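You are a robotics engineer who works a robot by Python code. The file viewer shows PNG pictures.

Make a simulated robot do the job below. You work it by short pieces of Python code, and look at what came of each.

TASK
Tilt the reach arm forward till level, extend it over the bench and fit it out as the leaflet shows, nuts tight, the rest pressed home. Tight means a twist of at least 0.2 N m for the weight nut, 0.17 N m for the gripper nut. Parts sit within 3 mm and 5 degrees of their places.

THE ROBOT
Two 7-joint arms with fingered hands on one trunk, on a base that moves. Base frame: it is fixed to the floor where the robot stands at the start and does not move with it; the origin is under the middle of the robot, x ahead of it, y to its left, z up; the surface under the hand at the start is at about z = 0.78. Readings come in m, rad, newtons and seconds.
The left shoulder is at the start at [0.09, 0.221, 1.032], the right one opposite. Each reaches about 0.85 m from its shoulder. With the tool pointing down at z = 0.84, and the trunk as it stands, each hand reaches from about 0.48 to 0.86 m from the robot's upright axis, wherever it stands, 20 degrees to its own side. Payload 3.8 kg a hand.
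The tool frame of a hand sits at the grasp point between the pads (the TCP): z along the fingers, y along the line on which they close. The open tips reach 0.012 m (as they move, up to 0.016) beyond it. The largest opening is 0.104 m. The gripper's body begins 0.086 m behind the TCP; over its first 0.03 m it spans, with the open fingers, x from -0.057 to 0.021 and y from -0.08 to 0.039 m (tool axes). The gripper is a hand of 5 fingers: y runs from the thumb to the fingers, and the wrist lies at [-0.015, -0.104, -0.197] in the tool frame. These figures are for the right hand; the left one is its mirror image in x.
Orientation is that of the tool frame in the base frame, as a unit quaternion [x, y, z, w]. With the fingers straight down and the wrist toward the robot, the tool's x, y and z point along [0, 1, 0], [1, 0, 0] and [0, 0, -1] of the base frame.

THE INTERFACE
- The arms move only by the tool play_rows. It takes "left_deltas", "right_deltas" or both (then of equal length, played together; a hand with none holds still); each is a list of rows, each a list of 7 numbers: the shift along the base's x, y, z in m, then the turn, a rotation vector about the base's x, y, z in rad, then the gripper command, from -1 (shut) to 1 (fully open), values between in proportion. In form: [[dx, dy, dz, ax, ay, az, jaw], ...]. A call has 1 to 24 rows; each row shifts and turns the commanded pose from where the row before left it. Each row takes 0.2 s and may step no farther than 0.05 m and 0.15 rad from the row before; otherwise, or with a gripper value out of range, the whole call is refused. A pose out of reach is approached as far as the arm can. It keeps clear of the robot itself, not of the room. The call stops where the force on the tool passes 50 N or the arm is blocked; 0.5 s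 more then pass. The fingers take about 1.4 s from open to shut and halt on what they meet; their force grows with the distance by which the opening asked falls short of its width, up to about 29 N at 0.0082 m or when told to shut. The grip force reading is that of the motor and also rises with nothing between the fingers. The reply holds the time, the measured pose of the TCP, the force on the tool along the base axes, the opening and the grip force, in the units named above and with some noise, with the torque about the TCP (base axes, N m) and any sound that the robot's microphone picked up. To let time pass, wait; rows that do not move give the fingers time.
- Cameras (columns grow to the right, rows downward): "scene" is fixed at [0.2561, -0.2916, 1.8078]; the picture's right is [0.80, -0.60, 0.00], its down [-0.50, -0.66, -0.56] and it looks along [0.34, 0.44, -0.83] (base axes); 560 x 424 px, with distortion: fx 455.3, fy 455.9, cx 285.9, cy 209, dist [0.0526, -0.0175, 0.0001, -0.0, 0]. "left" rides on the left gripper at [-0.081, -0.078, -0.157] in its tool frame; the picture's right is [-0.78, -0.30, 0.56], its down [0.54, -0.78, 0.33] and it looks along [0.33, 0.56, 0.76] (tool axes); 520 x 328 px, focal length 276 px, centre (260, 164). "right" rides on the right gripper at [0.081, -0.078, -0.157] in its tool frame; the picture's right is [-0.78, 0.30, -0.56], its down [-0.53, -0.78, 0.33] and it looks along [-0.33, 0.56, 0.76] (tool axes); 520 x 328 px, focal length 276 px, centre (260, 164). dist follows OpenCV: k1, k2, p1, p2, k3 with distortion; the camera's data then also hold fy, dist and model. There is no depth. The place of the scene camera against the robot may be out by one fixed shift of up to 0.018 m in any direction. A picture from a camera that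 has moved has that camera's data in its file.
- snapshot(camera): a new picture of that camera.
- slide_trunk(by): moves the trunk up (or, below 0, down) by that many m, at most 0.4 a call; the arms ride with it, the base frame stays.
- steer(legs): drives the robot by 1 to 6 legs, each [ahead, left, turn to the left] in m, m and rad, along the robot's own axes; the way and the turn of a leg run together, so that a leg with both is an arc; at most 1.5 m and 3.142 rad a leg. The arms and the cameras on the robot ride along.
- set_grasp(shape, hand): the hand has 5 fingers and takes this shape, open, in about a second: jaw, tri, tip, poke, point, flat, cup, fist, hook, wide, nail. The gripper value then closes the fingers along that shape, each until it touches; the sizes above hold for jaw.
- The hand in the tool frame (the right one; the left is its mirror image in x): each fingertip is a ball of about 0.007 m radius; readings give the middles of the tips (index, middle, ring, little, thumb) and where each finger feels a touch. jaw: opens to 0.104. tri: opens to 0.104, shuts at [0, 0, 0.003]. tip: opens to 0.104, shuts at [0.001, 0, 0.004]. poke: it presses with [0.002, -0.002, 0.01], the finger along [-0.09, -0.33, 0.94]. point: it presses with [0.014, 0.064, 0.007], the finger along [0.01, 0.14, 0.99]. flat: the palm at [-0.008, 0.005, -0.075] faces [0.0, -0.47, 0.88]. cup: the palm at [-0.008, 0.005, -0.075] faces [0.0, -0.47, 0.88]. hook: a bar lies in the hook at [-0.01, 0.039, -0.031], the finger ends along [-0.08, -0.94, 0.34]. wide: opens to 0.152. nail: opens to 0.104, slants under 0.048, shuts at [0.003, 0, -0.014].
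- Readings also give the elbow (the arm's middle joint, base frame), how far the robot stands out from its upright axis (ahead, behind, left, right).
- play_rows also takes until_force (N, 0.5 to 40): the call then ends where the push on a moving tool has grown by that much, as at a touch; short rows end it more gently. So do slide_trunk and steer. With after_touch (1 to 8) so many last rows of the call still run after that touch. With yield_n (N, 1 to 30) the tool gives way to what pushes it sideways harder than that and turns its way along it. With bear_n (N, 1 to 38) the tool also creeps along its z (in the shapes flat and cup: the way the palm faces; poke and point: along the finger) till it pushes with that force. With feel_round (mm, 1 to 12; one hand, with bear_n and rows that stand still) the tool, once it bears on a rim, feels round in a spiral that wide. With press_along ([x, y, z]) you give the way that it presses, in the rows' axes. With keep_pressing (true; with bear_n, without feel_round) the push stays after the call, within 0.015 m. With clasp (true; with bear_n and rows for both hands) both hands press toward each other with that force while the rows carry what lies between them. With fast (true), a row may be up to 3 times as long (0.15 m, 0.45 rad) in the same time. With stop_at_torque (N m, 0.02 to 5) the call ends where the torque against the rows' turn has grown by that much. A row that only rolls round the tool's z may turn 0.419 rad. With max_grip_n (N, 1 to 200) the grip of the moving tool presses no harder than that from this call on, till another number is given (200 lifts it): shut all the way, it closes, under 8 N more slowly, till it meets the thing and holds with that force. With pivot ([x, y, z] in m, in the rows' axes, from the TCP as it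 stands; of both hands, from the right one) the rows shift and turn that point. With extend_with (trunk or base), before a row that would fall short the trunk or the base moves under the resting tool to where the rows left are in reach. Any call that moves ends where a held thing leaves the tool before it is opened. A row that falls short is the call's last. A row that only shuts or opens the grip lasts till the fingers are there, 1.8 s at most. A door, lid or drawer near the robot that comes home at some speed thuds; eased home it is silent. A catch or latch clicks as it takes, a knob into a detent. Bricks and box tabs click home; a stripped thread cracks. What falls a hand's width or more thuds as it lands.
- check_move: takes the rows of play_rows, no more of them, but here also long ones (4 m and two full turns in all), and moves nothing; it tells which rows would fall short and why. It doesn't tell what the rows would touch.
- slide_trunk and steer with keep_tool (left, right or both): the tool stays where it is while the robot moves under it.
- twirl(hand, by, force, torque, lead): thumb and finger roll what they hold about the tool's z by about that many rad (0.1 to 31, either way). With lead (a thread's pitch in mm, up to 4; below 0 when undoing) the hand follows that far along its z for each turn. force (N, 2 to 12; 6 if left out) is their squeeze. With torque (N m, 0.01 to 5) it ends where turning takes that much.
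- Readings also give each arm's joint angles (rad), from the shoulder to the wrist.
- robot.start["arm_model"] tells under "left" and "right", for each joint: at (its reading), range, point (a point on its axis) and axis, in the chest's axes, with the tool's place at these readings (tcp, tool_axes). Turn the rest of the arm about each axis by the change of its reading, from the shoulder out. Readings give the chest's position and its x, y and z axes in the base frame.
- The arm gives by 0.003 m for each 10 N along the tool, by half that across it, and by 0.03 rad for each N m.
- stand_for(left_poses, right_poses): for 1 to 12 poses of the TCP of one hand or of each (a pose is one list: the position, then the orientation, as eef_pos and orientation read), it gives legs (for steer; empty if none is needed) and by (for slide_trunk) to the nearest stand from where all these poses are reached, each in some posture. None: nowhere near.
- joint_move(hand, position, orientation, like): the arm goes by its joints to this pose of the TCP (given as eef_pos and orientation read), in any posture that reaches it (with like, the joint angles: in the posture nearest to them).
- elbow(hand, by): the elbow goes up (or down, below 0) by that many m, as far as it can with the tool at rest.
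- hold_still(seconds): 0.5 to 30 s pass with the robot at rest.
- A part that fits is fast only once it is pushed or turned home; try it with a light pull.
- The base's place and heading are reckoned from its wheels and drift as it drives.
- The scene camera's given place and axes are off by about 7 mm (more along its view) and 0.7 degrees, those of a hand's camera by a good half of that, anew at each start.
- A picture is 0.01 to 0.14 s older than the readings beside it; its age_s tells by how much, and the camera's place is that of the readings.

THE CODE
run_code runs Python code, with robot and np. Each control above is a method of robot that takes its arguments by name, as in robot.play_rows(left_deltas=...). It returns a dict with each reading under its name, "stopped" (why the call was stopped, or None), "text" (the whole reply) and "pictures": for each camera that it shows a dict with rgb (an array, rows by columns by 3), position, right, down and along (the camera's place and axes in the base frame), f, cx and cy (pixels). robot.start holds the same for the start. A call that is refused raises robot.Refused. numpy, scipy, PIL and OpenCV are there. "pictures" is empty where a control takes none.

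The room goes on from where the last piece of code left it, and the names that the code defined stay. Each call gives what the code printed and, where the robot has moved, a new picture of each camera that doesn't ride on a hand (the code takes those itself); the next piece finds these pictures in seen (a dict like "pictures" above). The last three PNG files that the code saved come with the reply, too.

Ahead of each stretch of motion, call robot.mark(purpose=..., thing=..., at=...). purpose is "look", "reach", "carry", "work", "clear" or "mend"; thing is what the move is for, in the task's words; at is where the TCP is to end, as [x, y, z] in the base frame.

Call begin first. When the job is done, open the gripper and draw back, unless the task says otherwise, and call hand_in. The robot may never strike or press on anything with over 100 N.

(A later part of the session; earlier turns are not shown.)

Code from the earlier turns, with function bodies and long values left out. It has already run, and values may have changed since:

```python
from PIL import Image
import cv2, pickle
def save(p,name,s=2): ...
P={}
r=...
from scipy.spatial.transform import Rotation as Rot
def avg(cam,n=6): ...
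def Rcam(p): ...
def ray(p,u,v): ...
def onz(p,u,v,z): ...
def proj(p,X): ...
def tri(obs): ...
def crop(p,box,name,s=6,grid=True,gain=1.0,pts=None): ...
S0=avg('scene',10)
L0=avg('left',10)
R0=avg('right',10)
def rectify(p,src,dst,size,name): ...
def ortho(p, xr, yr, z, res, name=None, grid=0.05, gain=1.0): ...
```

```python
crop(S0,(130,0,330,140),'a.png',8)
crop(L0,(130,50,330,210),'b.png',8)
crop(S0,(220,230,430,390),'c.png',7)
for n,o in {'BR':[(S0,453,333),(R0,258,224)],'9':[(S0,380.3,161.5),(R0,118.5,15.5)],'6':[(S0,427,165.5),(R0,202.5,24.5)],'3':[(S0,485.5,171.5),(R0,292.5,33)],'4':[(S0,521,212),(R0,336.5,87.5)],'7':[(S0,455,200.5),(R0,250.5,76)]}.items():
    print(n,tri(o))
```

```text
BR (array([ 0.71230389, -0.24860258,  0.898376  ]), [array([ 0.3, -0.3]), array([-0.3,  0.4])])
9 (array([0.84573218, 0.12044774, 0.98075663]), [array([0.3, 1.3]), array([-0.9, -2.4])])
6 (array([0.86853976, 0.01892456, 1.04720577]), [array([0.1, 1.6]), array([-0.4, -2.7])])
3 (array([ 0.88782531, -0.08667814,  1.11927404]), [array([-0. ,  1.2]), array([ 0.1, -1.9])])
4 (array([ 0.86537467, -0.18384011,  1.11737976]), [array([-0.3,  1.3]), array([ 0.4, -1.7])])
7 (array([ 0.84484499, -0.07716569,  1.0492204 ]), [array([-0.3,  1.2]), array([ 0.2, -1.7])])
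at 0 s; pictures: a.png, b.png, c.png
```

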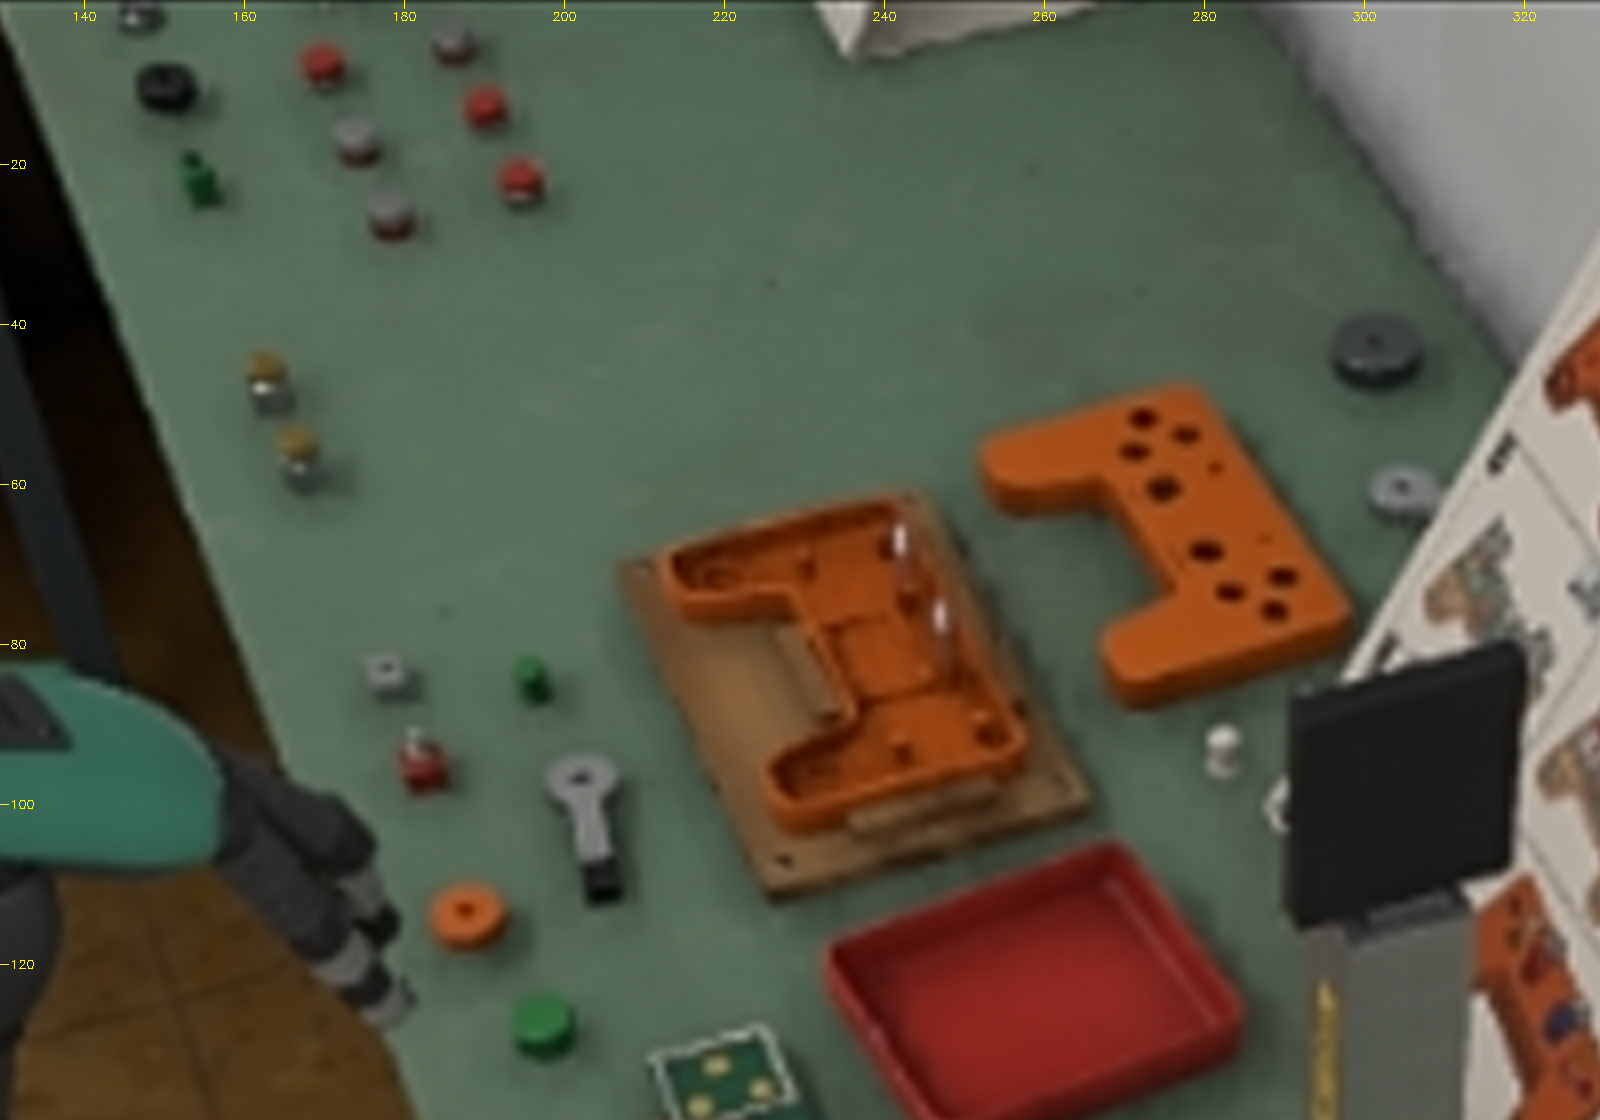

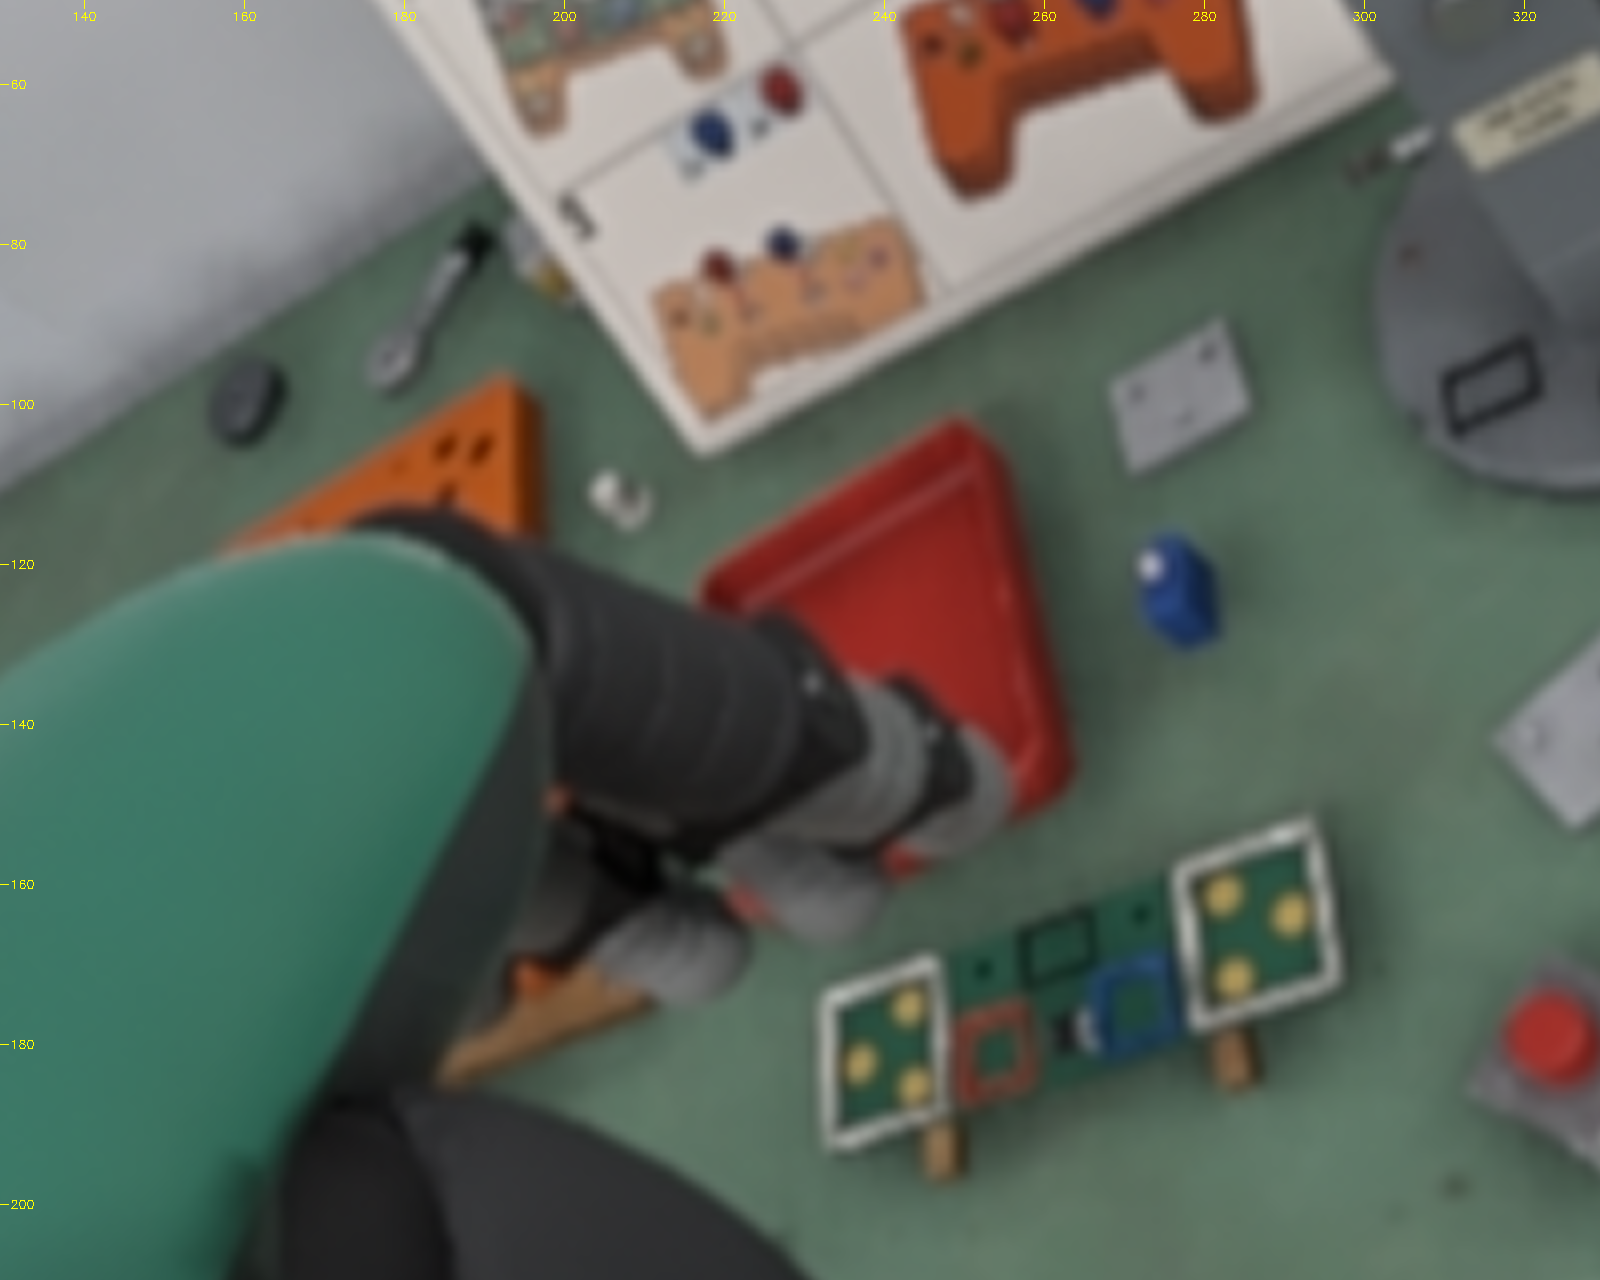

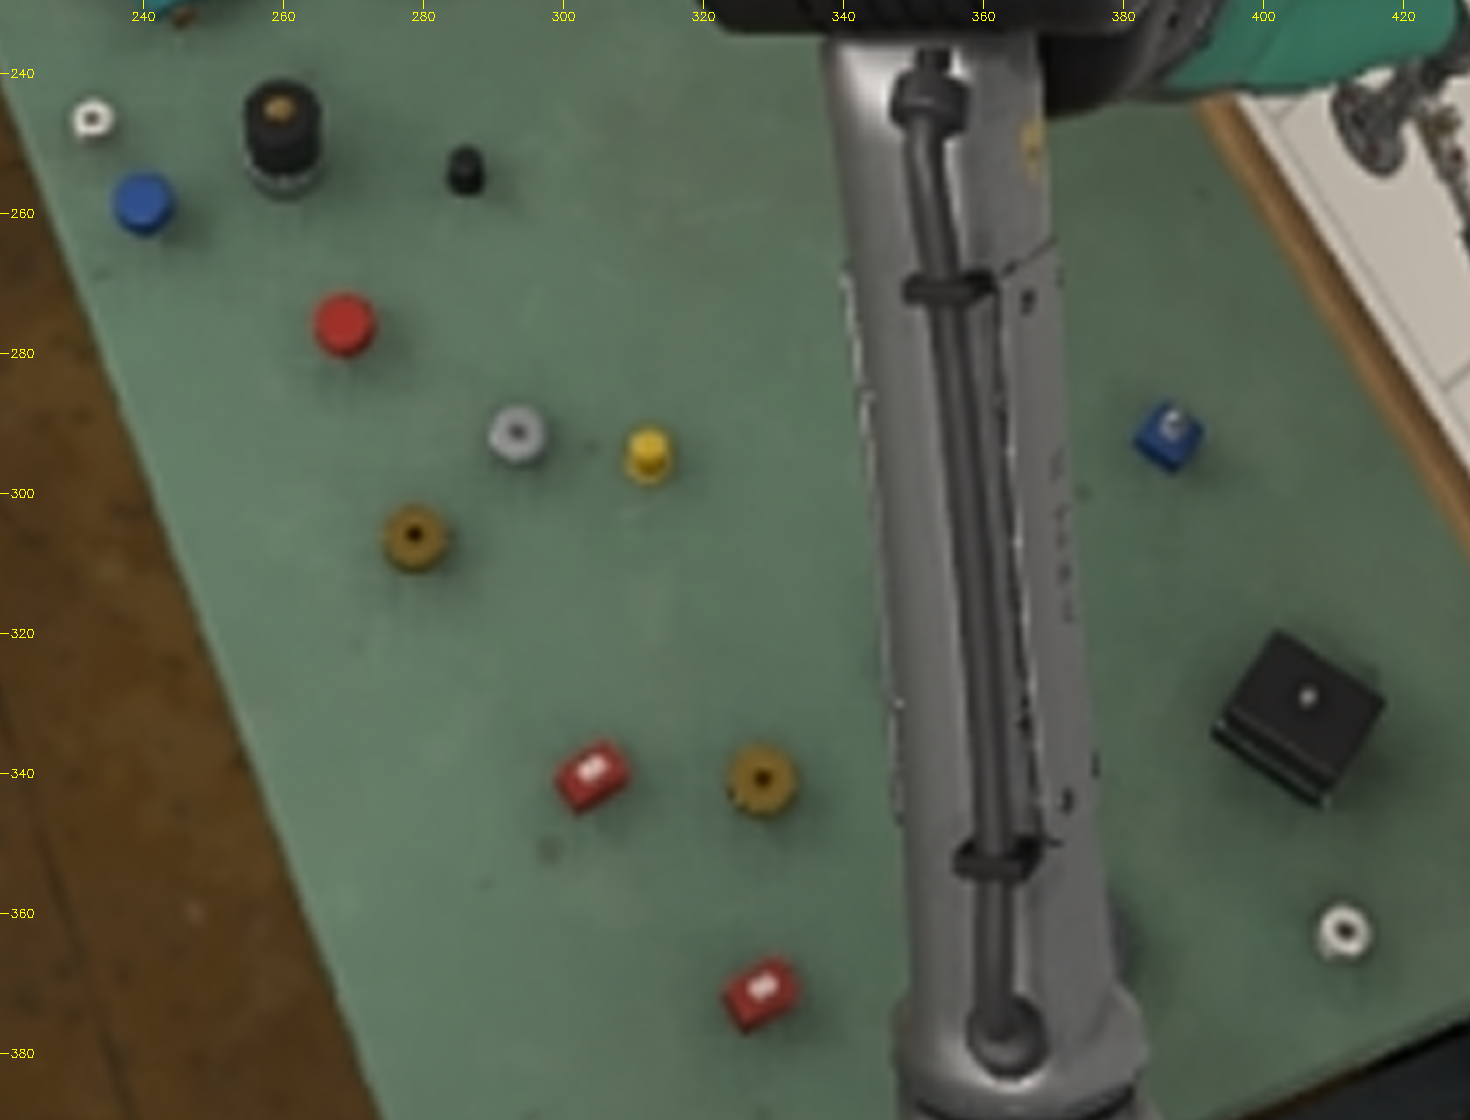

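```python
crop(L0,(260,0,390,120),'a.png',10)
crop(S0,(265,70,345,210),'b.png',9)
AM=robot.start['arm_model']
def fk(hand,q,full=False):
    m=AM[hand]; R=np.eye(3); t=np.zeros(3); pts=[];axs=[]
    for i in range(7):
        a=np.array(m['axis'][i]);a=a/np.linalg.norm(a);p=np.array(m['point'][i])
        pts.append(R@p+t);axs.append(R@a)
        Ri=Rot.from_rotvec(a*(q[i]-m['at'][i])).as_matrix()
        t=t+R@(p-Ri@p);R=R@Ri
    T=np.array(m['tool_axes']).T
    pos=R@np.array(m['tcp'])+t; Rt=R@T
    return (pos,Rt,np.array(pts),np.array(axs)) if full else (pos,Rt)
st=robot.start
Cp=np.array(st['chest position']);CR=np.array(st['chest axes']).T
for h in ['left','right']:
    p,R,pts,ax=fk(h,st[h+'_joint angles'],True); print(Cp+CR@p,np.round(CR@R,3)); print(np.round(pts@CR.T+Cp,3))
import inspect
print([m for m in dir(robot) if not m.startswith('_')])
for m in ['play_rows','check_move','stand_for','steer','twirl','joint_move','set_grasp','mark','slide_trunk']:
    try: print(m,inspect.signature(getattr(robot,m)))
    except Exception as e: print(m,e)
```

```text
[0.43879571 0.40342253 1.08692669] [[ 0.001  1.     0.   ]
 [ 1.    -0.001 -0.   ]
 [-0.     0.    -1.   ]]
[[0.089 0.153 1.032]
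 [0.089 0.222 1.032]
 [0.108 0.306 1.019]
 [0.17  0.503 1.012]
 [0.231 0.494 1.102]
 [0.334 0.419 1.284]
 [0.367 0.419 1.24 ]]
[ 0.59306515 -0.10382682  1.16817457] [[ 0.     1.     0.   ]
 [ 1.    -0.     0.001]
 [ 0.001  0.    -1.   ]]
[[ 0.089 -0.152  1.032]
 [ 0.089 -0.221  1.032]
 [ 0.162 -0.258  1.063]
 [ 0.338 -0.32   1.152]
 [ 0.401 -0.268  1.224]
 [ 0.489 -0.119  1.365]
 [ 0.522 -0.119  1.321]]
['Refused', 'start']
play_rows (**given)
check_move (**given)
stand_for (**given)
steer (**given)
twirl (**given)
joint_move (**given)
set_grasp (**given)
mark (**given)
slide_trunk (**given)
at 0 s; pictures: a.png, b.png
```

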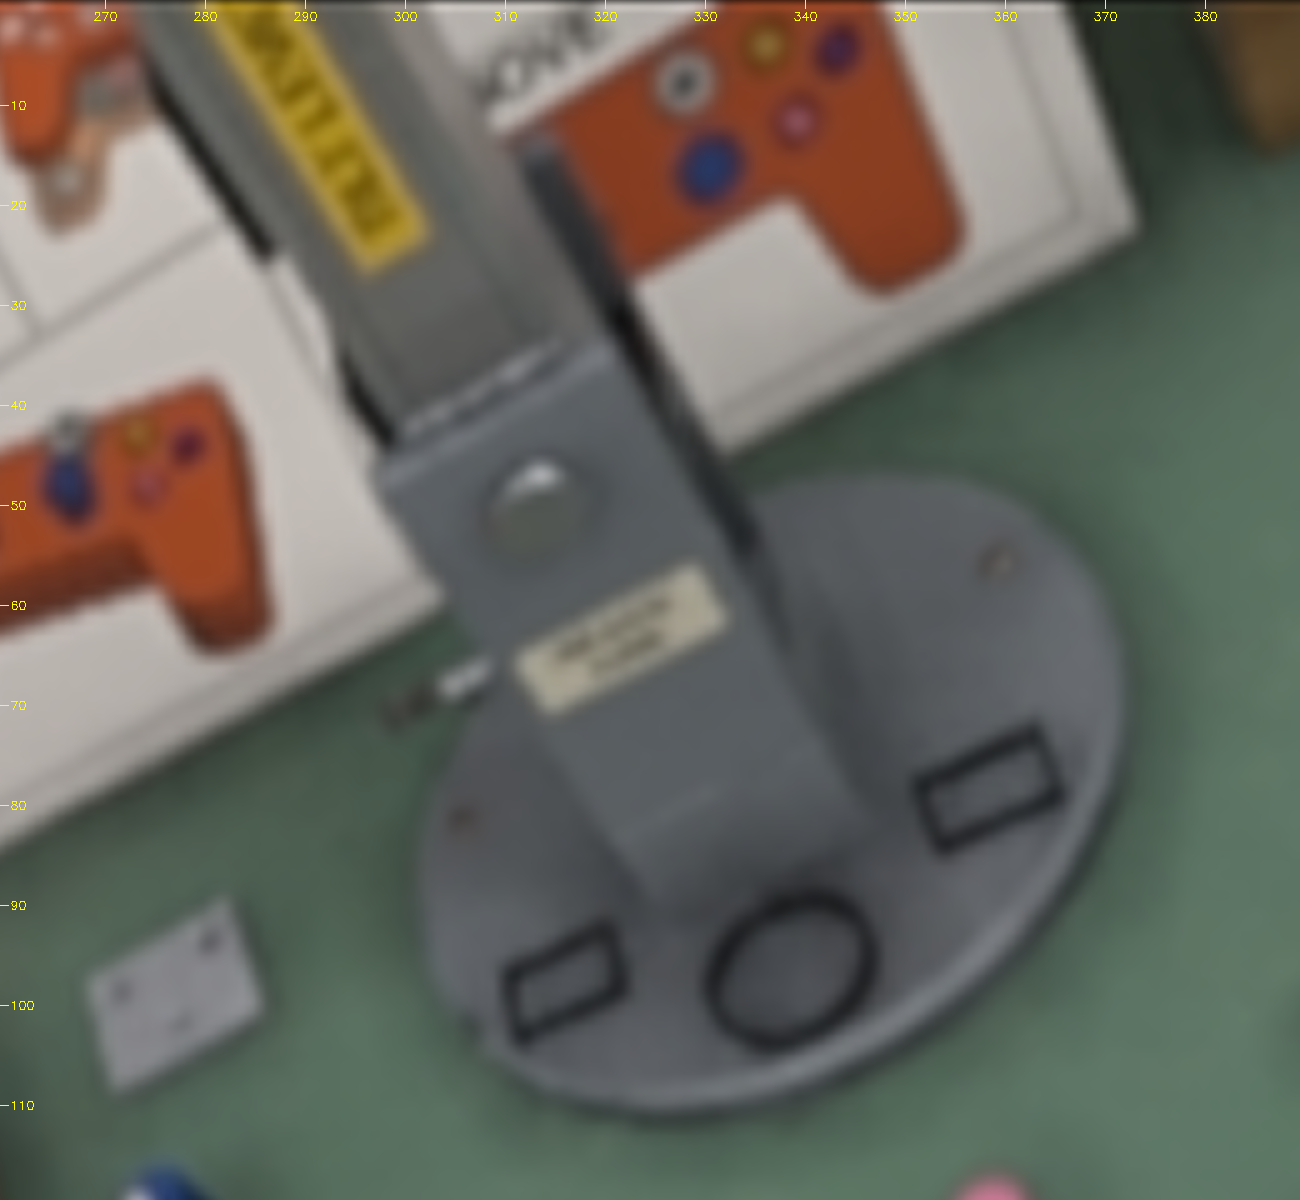

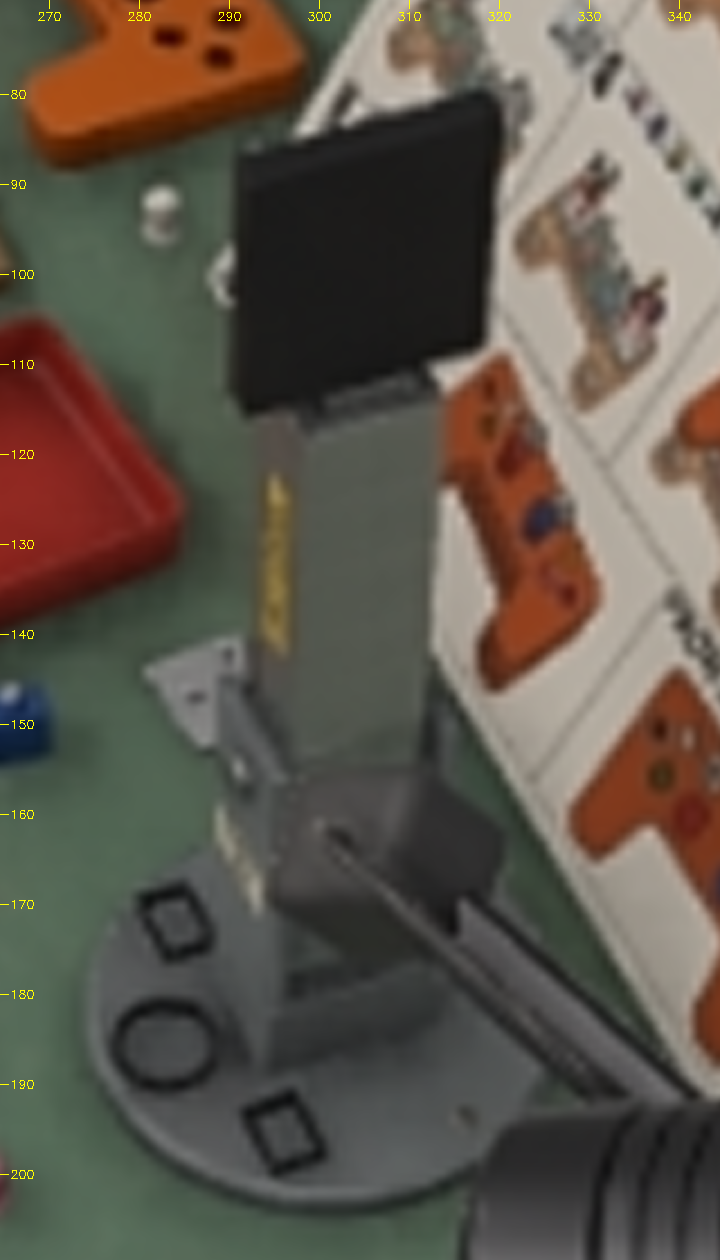

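```python
from scipy.optimize import least_squares
def tagcam(p,name,r=None):
    p['cam']=name
    if name!='scene':
        r=r or robot.snapshot(camera=name)
        p['tp']=np.array(r[name+'_eef_pos']);p['tR']=Rot.from_quat(r[name+'_orientation']).as_matrix()
    p['raw']=(p['position'].copy(),Rcam(p))
    return p
tagcam(S0,'scene');tagcam(L0,'left');tagcam(R0,'right')
CAL={'scene':np.zeros(6),'left':np.zeros(6),'right':np.zeros(6)}
def applycal(p,c=None):
    c=CAL[p['cam']] if c is None else c
    pos,R=p['raw']; q=dict(p)
    q['position']=pos+R.T@c[:3]; R2=Rot.from_rotvec(c[3:]).as_matrix().T@R
    q['right'],q['down'],q['along']=R2; return q
OBS={
'sockM':[(S0,282.7,185.7),(L0,338.6,96.5)],'sockL':[(S0,284.0,171.9),(L0,315.9,97.9)],'sockR':[(S0,296.1,195.3),(L0,358.3,78.4)],
'hinge':[(S0,291.3,154.8),(L0,313.2,50.3)],'screwR':[(S0,316.3,193.3),(L0,359.1,55.4)],
'lab':[(S0,295.3,142.0),(L0,299.3,25.0)],
'motor':[(S0,259.4,244.9),(L0,468.5,107.5)],'wsp':[(S0,232.6,246.3),(L0,452.3,162.3)],
'pin':[(S0,218.3,183.7),(L0,323.7,179.0)],'pink':[(S0,262.7,199.6),(L0,359.3,121)],'sp':[(S0,278.3,219.3),(L0,399.7,97)],
'servo':[(S0,265.5,146.4),(L0,273.2,120.0)],'w1':[(S0,301.2,42.2),(L0,159.6,99.4)],'jaw2':[(S0,304.6,60.2),(L0,178.2,94.3)],
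'pcb1':[(S0,219,132.7),(L0,237,182.3)],'pcb2':[(S0,235,159.6),(L0,282.2,161.2)],
'bl':[(S0,387.2,290.2),(R0,166.4,191.7)],'step':[(S0,406.2,329),(R0,203.1,230.8)],'wsp2':[(S0,411.7,362.5),(R0,215.2,260.2)],
'BR':[(S0,453,333),(R0,258,224)],'brass2':[(S0,328.5,340.8),(R0,114,292.5)],'brass1':[(S0,278.7,305.8),(R0,4.5,286.3)],'grey':[(S0,293.5,291.2),(R0,26.0,249)],
'sw1':[(S0,304.2,339.2),(R0,75.7,314)],'screwR2':[(S0,316.3,193.3),(R0,8.7,73)]}
OBS['screwR'].append(OBS.pop('screwR2')[1])
def BA(OBS,free=('scene','left','right'),sig=0.5,verbose=True):
    names=list(OBS); X0=np.array([tri([(applycal(p),u,v) for p,u,v in OBS[n]])[0] for n in names])
    x0=np.r_[np.concatenate([CAL[c] for c in free]),X0.ravel()]
    def res(x):
        cal=dict(CAL); 
        for i,c in enumerate(free): cal[c]=x[6*i:6*i+6]
        X=x[6*len(free):].reshape(-1,3); r=[]; cache={}
        for n,Xi in zip(names,X):
            for p,u,v in OBS[n]:
                if id(p) not in cache: cache[id(p)]=applycal(p,cal[p['cam']])
                r+=list((proj(cache[id(p)],Xi)-[u,v])/sig)
        for c in free:
            s=[.009,.009,.012,.008,.008,.008] if c=='scene' else [.003,.003,.004,.005,.005,.005]
            r+=list(cal[c]/s)
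        return np.array(r)
    o=least_squares(res,x0,loss='soft_l1',f_scale=2)
    for i,c in enumerate(free): CAL[c]=o.x[6*i:6*i+6]
    X=dict(zip(names,o.x[6*len(free):].reshape(-1,3)))
    if verbose:
        for c in free: print(c,np.round(CAL[c],4))
        for n in names: print(n,np.round(X[n],4),[np.round(proj(applycal(p),X[n])-[u,v],1).tolist() for p,u,v in OBS[n]])
    return X
X=BA(OBS)
```

```text
Traceback (most recent call last):
  File "code6", line 10, in <module>
    tagcam(S0,'scene');tagcam(L0,'left');tagcam(R0,'right')
                       ~~~~~~^^^^^^^^^^^
  File "code6", line 7, in tagcam
    p['tp']=np.array(r[name+'_eef_pos']);p['tR']=Rot.from_quat(r[name+'_orientation']).as_matrix()
                     ~^^^^^^^^^^^^^^^^^
KeyError: 'left_eef_pos'
at 0 s; pictures: none, as the robot has not moved
```

```python
LAST=robot.start
def tagcam(p,name,r=None):
    p['cam']=name
    if name!='scene':
        r=r or LAST
        p['tp']=np.array(r[name+'_eef_pos']);p['tR']=Rot.from_quat(r[name+'_orientation']).as_matrix()
    p['raw']=(p['position'].copy(),Rcam(p))
    return p
tagcam(S0,'scene');tagcam(L0,'left');tagcam(R0,'right')
CAL={'scene':np.zeros(6),'left':np.zeros(6),'right':np.zeros(6)}
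def applycal(p,c=None):
    c=CAL[p['cam']] if c is None else c
    pos,R=p['raw']; q=dict(p)
    q['position']=pos+R.T@c[:3]; R2=Rot.from_rotvec(c[3:]).as_matrix().T@R
    q['right'],q['down'],q['along']=R2; return q
OBS={
'sockM':[(S0,282.7,185.7),(L0,338.6,96.5)],'sockL':[(S0,284.0,171.9),(L0,315.9,97.9)],'sockR':[(S0,296.1,195.3),(L0,358.3,78.4)],
'hinge':[(S0,291.3,154.8),(L0,313.2,50.3)],'screwR':[(S0,316.3,193.3),(L0,359.1,55.4),(R0,8.7,73)],
'lab':[(S0,295.3,142.0),(L0,299.3,25.0)],
'motor':[(S0,259.4,244.9),(L0,468.5,107.5)],'wsp':[(S0,232.6,246.3),(L0,452.3,162.3)],
'pin':[(S0,218.3,183.7),(L0,323.7,179.0)],'pink':[(S0,262.7,199.6),(L0,359.3,121)],'sp':[(S0,278.3,219.3),(L0,399.7,97)],
'servo':[(S0,265.5,146.4),(L0,273.2,120.0)],'w1':[(S0,301.2,42.2),(L0,159.6,99.4)],'jaw2':[(S0,304.6,60.2),(L0,178.2,94.3)],
'pcb1':[(S0,219,132.7),(L0,237,182.3)],'pcb2':[(S0,235,159.6),(L0,282.2,161.2)],
'bl':[(S0,387.2,290.2),(R0,166.4,191.7)],'step':[(S0,406.2,329),(R0,203.1,230.8)],'wsp2':[(S0,411.7,362.5),(R0,215.2,260.2)],
'BR':[(S0,453,333),(R0,258,224)],'brass2':[(S0,328.5,340.8),(R0,114,292.5)],'brass1':[(S0,278.7,305.8),(R0,4.5,286.3)],'grey':[(S0,293.5,291.2),(R0,26.0,249)],
'sw1':[(S0,304.2,339.2),(R0,75.7,314)]}
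def BA(OBS,free=('scene','left','right'),sig=0.5,verbose=True):
    names=list(OBS); X0=np.array([tri([(applycal(p),u,v) for p,u,v in OBS[n]])[0] for n in names])
    x0=np.r_[np.concatenate([CAL[c] for c in free]),X0.ravel()]
    def res(x):
        cal=dict(CAL); 
        for i,c in enumerate(free): cal[c]=x[6*i:6*i+6]
        X=x[6*len(free):].reshape(-1,3); r=[]; cache={}
        for n,Xi in zip(names,X):
            for p,u,v in OBS[n]:
                if id(p) not in cache: cache[id(p)]=applycal(p,cal[p['cam']])
                r+=list((proj(cache[id(p)],Xi)-[u,v])/sig)
        for c in free:
            s=[.009,.009,.012,.008,.008,.008] if c=='scene' else [.003,.003,.004,.005,.005,.005]
            r+=list(cal[c]/s)
        return np.array(r)
    o=least_squares(res,x0,loss='soft_l1',f_scale=2,x_scale=0.001)
    for i,c in enumerate(free): CAL[c]=o.x[6*i:6*i+6]
    X=dict(zip(names,o.x[6*len(free):].reshape(-1,3)))
    if verbose:
        for c in free: print(c,np.round(CAL[c],4))
        for n in names: print(n,np.round(X[n],4),[np.round(proj(applycal(p),X[n])-[u,v],1).tolist() for p,u,v in OBS[n]])
    return X
X=BA(OBS)
print(robot.snapshot(camera='left').keys())
```

```text
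scene [ 0.0079  0.0109  0.0065  0.006   0.0022 -0.    ]
left [ 0.0003  0.0009 -0.001  -0.0018  0.0065 -0.0023]
right [ 0.0001 -0.0015 -0.001   0.0004  0.0003  0.0034]
sockM [0.7141 0.3103 0.7901] [[0.0, -0.1], [0.1, 0.1]]
sockL [0.7467 0.3477 0.7886] [[-0.0, 0.0], [-0.0, -0.0]]
sockR [0.7239 0.2626 0.7887] [[0.0, -0.0], [0.0, 0.0]]
hinge [0.7375 0.3046 0.904 ] [[-0.1, 1.0], [-0.5, -0.2]]
screwR [0.7718 0.235  0.7873] [[-0.2, 0.2], [-0.1, -0.1], [0.1, -0.1]]
lab [0.7473 0.3014 0.9524] [[0.0, -0.1], [0.1, 0.0]]
motor [0.5458 0.1821 0.8175] [[0.0, -0.0], [0.0, 0.0]]
wsp [0.4994 0.2363 0.7846] [[0.2, -0.2], [0.1, 0.1]]
pin [0.5687 0.4072 0.8123] [[0.0, -0.0], [0.0, 0.0]]
pink [0.6425 0.3058 0.7885] [[-0.1, 0.1], [-0.1, -0.1]]
sp [0.6396 0.2306 0.7865] [[0.0, -0.1], [0.0, 0.0]]
servo [0.7535 0.4457 0.804 ] [[0.0, -0.0], [0.0, 0.0]]
w1 [1.1477 0.7779 0.788 ] [[-0.0, -0.0], [0.0, -0.0]]
jaw2 [1.0991 0.6975 0.7854] [[-0.1, -0.2], [0.2, 0.0]]
pcb1 [0.6811 0.5849 0.7899] [[0.0, -0.1], [0.1, 0.0]]
pcb2 [0.662  0.4698 0.7884] [[0.1, -0.2], [0.2, 0.1]]
bl [ 0.7237 -0.0885  0.792 ] [[-0.1, 0.1], [0.1, -0.1]]
step [ 0.683  -0.1838  0.8123] [[0.0, -0.0], [-0.0, 0.0]]
wsp2 [ 0.6497 -0.24    0.788 ] [[0.2, -0.1], [-0.1, 0.1]]
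BR [ 0.7204 -0.2547  0.8862] [[-0.1, 0.1], [0.1, -0.1]]
brass2 [ 0.535  -0.0967  0.7911] [[-0.0, 0.0], [0.0, -0.0]]
brass1 [0.4952 0.0348 0.7928] [[0.1, 0.0], [-0.0, 0.0]]
grey [0.5449 0.0432 0.7923] [[-0.0, -0.0], [0.0, -0.0]]
sw1 [ 0.4927 -0.0632  0.798 ] [[0.1, 0.0], [-0.0, 0.0]]
dict_keys(['stopped', 'text', 'taken', 'pictures'])
at 0 s; pictures: none, as the robot has not moved
```

```python
def pose(h,r=None):
    r=r or LAST
    return np.array(r[h+'_eef_pos']),Rot.from_quat(r[h+'_orientation']).as_matrix()
def call(name,**k):
    global LAST
    r=getattr(robot,name)(**k)
    if 'left_eef_pos' in r: LAST=r
    return r
def shot(cam,n=5):
    return tagcam(avg(cam,n),cam)
ps=[robot.snapshot(camera='right')['pictures']['right'] for i in range(6)]
print(np.std([p['position'] for p in ps],0),np.std([p['along'] for p in ps],0))
robot.mark(purpose='reach',thing='red switch',at=[0.49,-0.15,0.80])
r=call('set_grasp',shape='tip',hand='right')
r=call('set_grasp',shape='tip',hand='left')
print(r['text'])
S1=shot('scene');L1=shot('left');R1=shot('right')
crop(S1,(30,30,210,170),'a.png',7);save(L1,'b.png',2);save(R1,'c.png',2)
```

```text
[0.00000000e+00 3.46944695e-18 0.00000000e+00] [0.00000000e+00 5.55111512e-17 0.00000000e+00]
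time_s: 1.8
left_eef_pos: [0.4398, 0.4026, 1.0863]
left_orientation: [0.707, 0.707, 0.0, 0.0]
left_wrist_force: [0.3, -0.3, 0.2]
left_ft_torque: [-0.01, -0.02, 0.02]
left_gripper_width: 0.1032
left_finger_force: 0.1
left_shape: tip
left_fingertips: [[-0.001, 0.0584, 0.0034], [0.009, -0.0049, -0.0422], [0.0251, -0.0068, -0.0526], [0.037, -0.0084, -0.0554], [0.0, -0.0589, 0.0022]]
left_joint angles: [1.246, 1.302, -0.005, 1.929, 1.431, -1.953, 0.374]
left_elbow: [0.17, 0.5065, 1.0105]
right_eef_pos: [0.5937, -0.1038, 1.168]
right_orientation: [0.707, 0.707, 0.0, -0.001]
right_wrist_force: [0.4, -0.6, 0.5]
right_ft_torque: [0.0, 0.0, 0.0]
right_gripper_width: 0.1037
right_finger_force: 0.1
right_shape: tip
right_fingertips: [[0.0015, 0.0574, 0.0018], [-0.0081, -0.004, -0.0469], [-0.0252, -0.0069, -0.0551], [-0.0371, -0.0086, -0.0607], [0.0, -0.0601, 0.0023]]
right_joint angles: [2.258, 0.435, -1.107, 1.299, 1.25, -1.845, 0.768]
right_elbow: [0.3406, -0.3225, 1.1486]
trunk travel left (down, up): [-0.125, 0.331]
robot x, y, heading: [-0.0002, -0.0008, 0.003]
stands out: [0.662, 0.336, 0.573, 0.399]
chest position: [0.0511, 0.0006, 1.043]
chest axes: [[0.9593, 0.0, -0.2825], [0.0, 1.0, -0.0001], [0.2825, 0.0001, 0.9593]]
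at 2 s; pictures: scene, a.png, b.png, c.png
```

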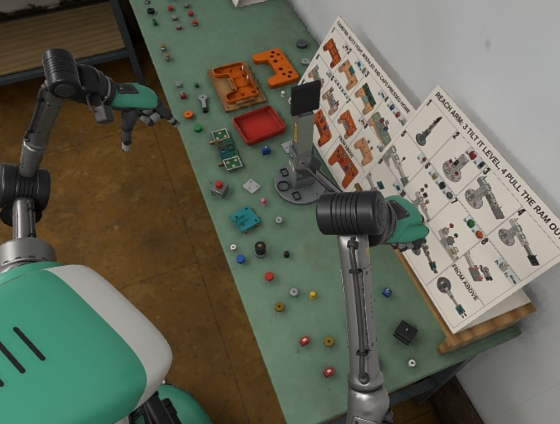

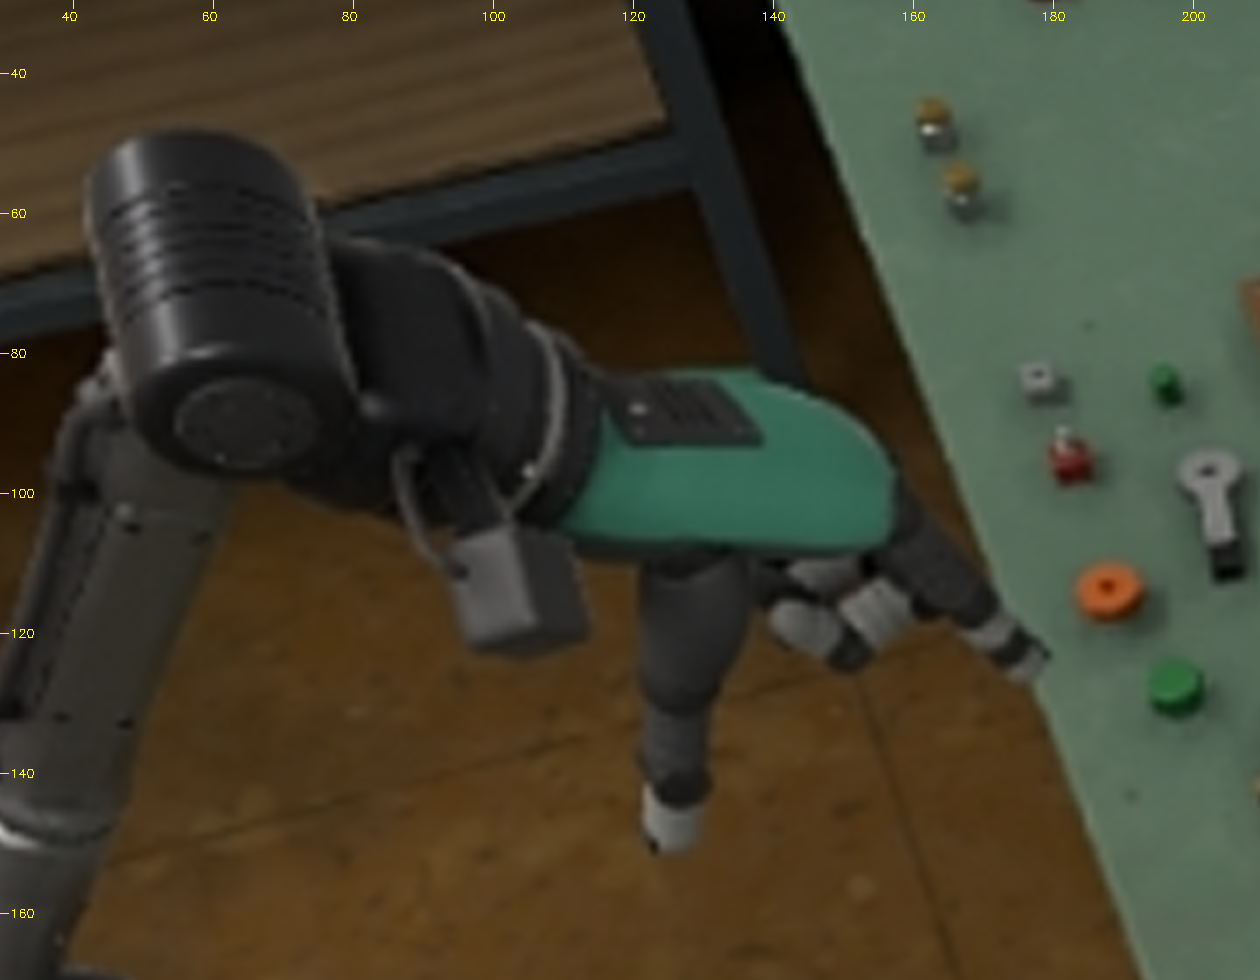

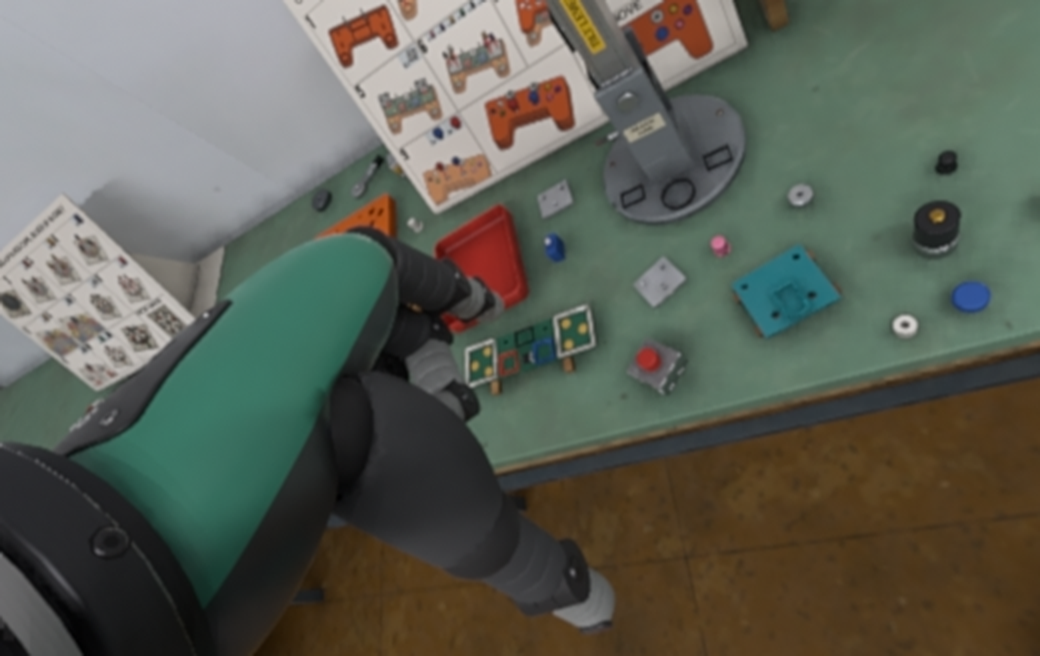

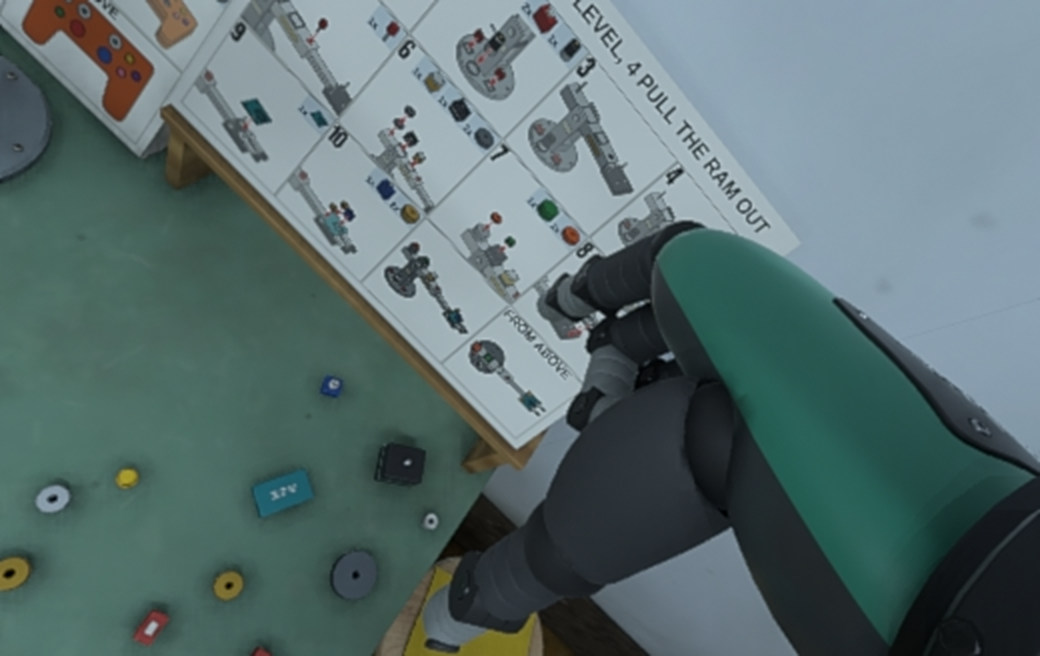

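```python
R_DOWN=np.array([[0,1,0],[1,0,0],[0,0,-1.]]).T
def ori(yaw,pitch=0,roll=0):
    # yaw about base z; pitch>0: fingers point forward (about tool x); roll>0: fingers point toward tool +x (about tool y)
    return Rot.from_euler('z',yaw,degrees=True).as_matrix()@R_DOWN@Rot.from_euler('x',-pitch,degrees=True).as_matrix()@Rot.from_euler('y',roll,degrees=True).as_matrix()
def jw(w): return float(np.clip(2*w/0.104-1,-1,1))
JAW={'left':1.0,'right':1.0}
from scipy.spatial.transform import Slerp
def mkrows(h,wps,step=0.04,astep=0.13,n=None,start=None,ease=True,smooth=0.03):
    p,R=start if start is not None else pose(h)
    Ps=[p];Rs=[R];Js=[JAW[h]]
    for w in wps:
        Ps.append(np.array(w[0],float) if w[0] is not None else Ps[-1]);Rs.append(w[1] if len(w)>1 and w[1] is not None else Rs[-1]);Js.append(w[2] if len(w)>2 and w[2] is not None else Js[-1])
    L=[max(np.linalg.norm(Ps[i+1]-Ps[i])/step,Rot.from_matrix(Rs[i+1]@Rs[i].T).magnitude()/astep,1e-3) for i in range(len(wps))]
    s=np.r_[0,np.cumsum(L)];tot=s[-1]
    N=n or int(np.ceil(tot+(1.0 if ease and tot>1.5 else 0)-1e-6));N=max(N,1)
    w=np.ones(N)
    if ease and N>=3: w[0]=0.55;w[-1]=0.45
    t=np.r_[0,np.cumsum(w)]/w.sum()*tot;t=np.clip(t,0,tot)
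    PP=np.stack([np.interp(t,s,np.array(Ps)[:,k]) for k in range(3)],1)
    if len(wps)>1 and N>4 and smooth:
        Q=PP.copy();Q[1:-1]=0.25*PP[:-2]+0.5*PP[1:-1]+0.25*PP[2:];PP=Q
    RR=Slerp(s,Rot.from_matrix(np.array(Rs)))(t);JJ=np.interp(t,s,Js)
    rows=[list(PP[i+1]-PP[i])+list((RR[i+1]*RR[i].inv()).as_rotvec())+[JJ[i+1]] for i in range(N)]
    return [[float(v) for v in r] for r in rows]
def brief(r,hs):
    for h in hs:
        p,R=pose(h,r)
        print(h,'p',np.round(p,4),'F',r[h+'_wrist_force'],'T',r[h+'_ft_torque'],'w',r[h+'_gripper_width'],'gf',r[h+'_finger_force'],'q',r[h+'_joint angles'])
    ex=[l for l in r['text'].split('\n') if not any(l.startswith(k) for k in ['left_eef','right_eef','left_ori','right_ori','left_wrist','right_wrist','left_ft','right_ft','left_grip','right_grip','left_finger_f','right_finger_f','left_shape','right_shape','left_fingertips','right_fingertips','left_joint','right_joint','left_elbow','right_elbow','trunk travel','stands out','chest','robot x'])]
    print('stopped:',r['stopped'],'|',' | '.join(ex))
def play(h,rows,quiet=False,**k):
    for i in range(0,len(rows),24):
        r=call('play_rows',**{h+'_deltas':rows[i:i+24]},**k)
        if r['stopped']: break
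    JAW[h]=rows[-1][6]
    if not quiet: brief(r,[h])
    return r
def chk(h,wps,**k):
    rows=mkrows(h,wps,**k); 
    if len(rows)>24: rows=mkrows(h,wps,n=24,**k)
    r=robot.check_move(**{h+'_deltas':rows}); print(h,len(rows),'rows:',r['text']); return r
def go(h,wps,step=0.04,astep=0.13,**k):
    return play(h,mkrows(h,wps,step=step,astep=astep),**k)
def go2(wl,wr,step=0.04,astep=0.13,**k):
    n=max(len(mkrows('left',wl,step,astep)),len(mkrows('right',wr,step,astep)))
    a=mkrows('left',wl,step,astep,n=n);b=mkrows('right',wr,step,astep,n=n)
    for i in range(0,n,24):
        r=call('play_rows',left_deltas=a[i:i+24],right_deltas=b[i:i+24],**k)
        if r['stopped']: break
    JAW['left']=a[-1][6];JAW['right']=b[-1][6]; brief(r,['left','right']); return r
print(np.round(ori(0,20,0),2),np.round(ori(0,0,20),2))
Sc=applycal(S1)
sw2=onz(Sc,328.5,370.6,0.798);print(sw2,onz(Sc,304.2,339.2,0.798))
w=[([sw2[0],sw2[1],0.855],ori(90),jw(0.04))]
chk('right',w)
chk('right',w+[([sw2[0],sw2[1],0.795],)])
chk('left',[([0.493,-0.063,0.855],ori(-90),jw(0.04))])
```

```text
[[ 0.    0.94  0.34]
 [ 1.    0.    0.  ]
 [ 0.    0.34 -0.94]] [[ 0.    1.    0.  ]
 [ 0.94  0.    0.34]
 [ 0.34  0.   -0.94]]
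[ 0.49205033 -0.14651538  0.798     ] [ 0.49256258 -0.06305179  0.798     ]
right 14 rows: every row is in reach
right fingertips at the last pose, as now bent (base frame): [[0.492, -0.089, 0.853], [0.501, -0.151, 0.902], [0.517, -0.154, 0.91], [0.529, -0.155, 0.916], [0.492, -0.207, 0.853]]
right 15 rows: every row is in reach
right fingertips at the last pose, as now bent (base frame): [[0.491, -0.089, 0.794], [0.501, -0.151, 0.842], [0.517, -0.154, 0.85], [0.529, -0.155, 0.856], [0.492, -0.207, 0.793]]
left 15 rows: every row is in reach
left fingertips at the last pose, as now bent (base frame): [[0.492, -0.121, 0.853], [0.502, -0.059, 0.898], [0.518, -0.056, 0.908], [0.53, -0.054, 0.912], [0.493, -0.004, 0.854]]
at 2 s; pictures: scene
```

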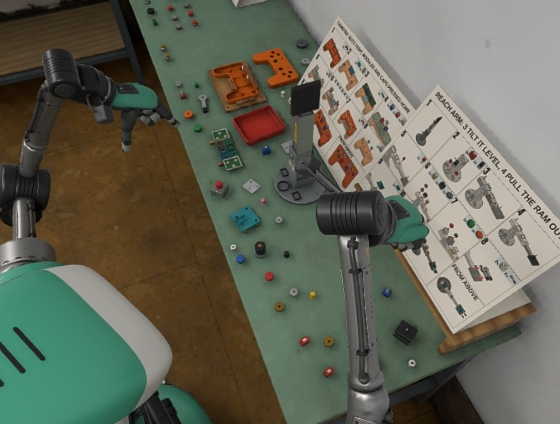

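```python
robot.mark(purpose='reach',thing='red switch',at=[0.492,-0.1465,0.797])
go('right',[([0.535,-0.128,0.99],ori(45),jw(0.07))])
R2=shot('right')
go('right',[([0.492,-0.1465,0.85],ori(90),jw(0.04))])
R3=shot('right');S2=shot('scene')
save(R2,'a.png',3);save(R3,'b.png',3);save(S2,'c.png',3)
```

```text
right p [ 0.5346 -0.1286  0.9894] F [-0.3, 0.2, -0.1] T [-0.01, 0.01, 0.0] w 0.0644 gf 0.1 q [1.709, 0.901, -0.942, 1.899, 1.525, -1.447, 0.182]
stopped: None | time_s: 3.9 | right joints allow a turn about the tool's z of: [3.142, -2.094]
right p [ 0.4929 -0.1462  0.8504] F [-0.1, -0.4, 0.4] T [-0.01, 0.01, 0.01] w 0.0392 gf 0.0 q [1.386, 0.986, -0.956, 1.861, 1.838, -1.379, -0.789]
stopped: None | time_s: 6.0 | right joints allow a turn about the tool's z of: [3.84, -2.443]
at 6 s; pictures: scene, a.png, b.png, c.png
```

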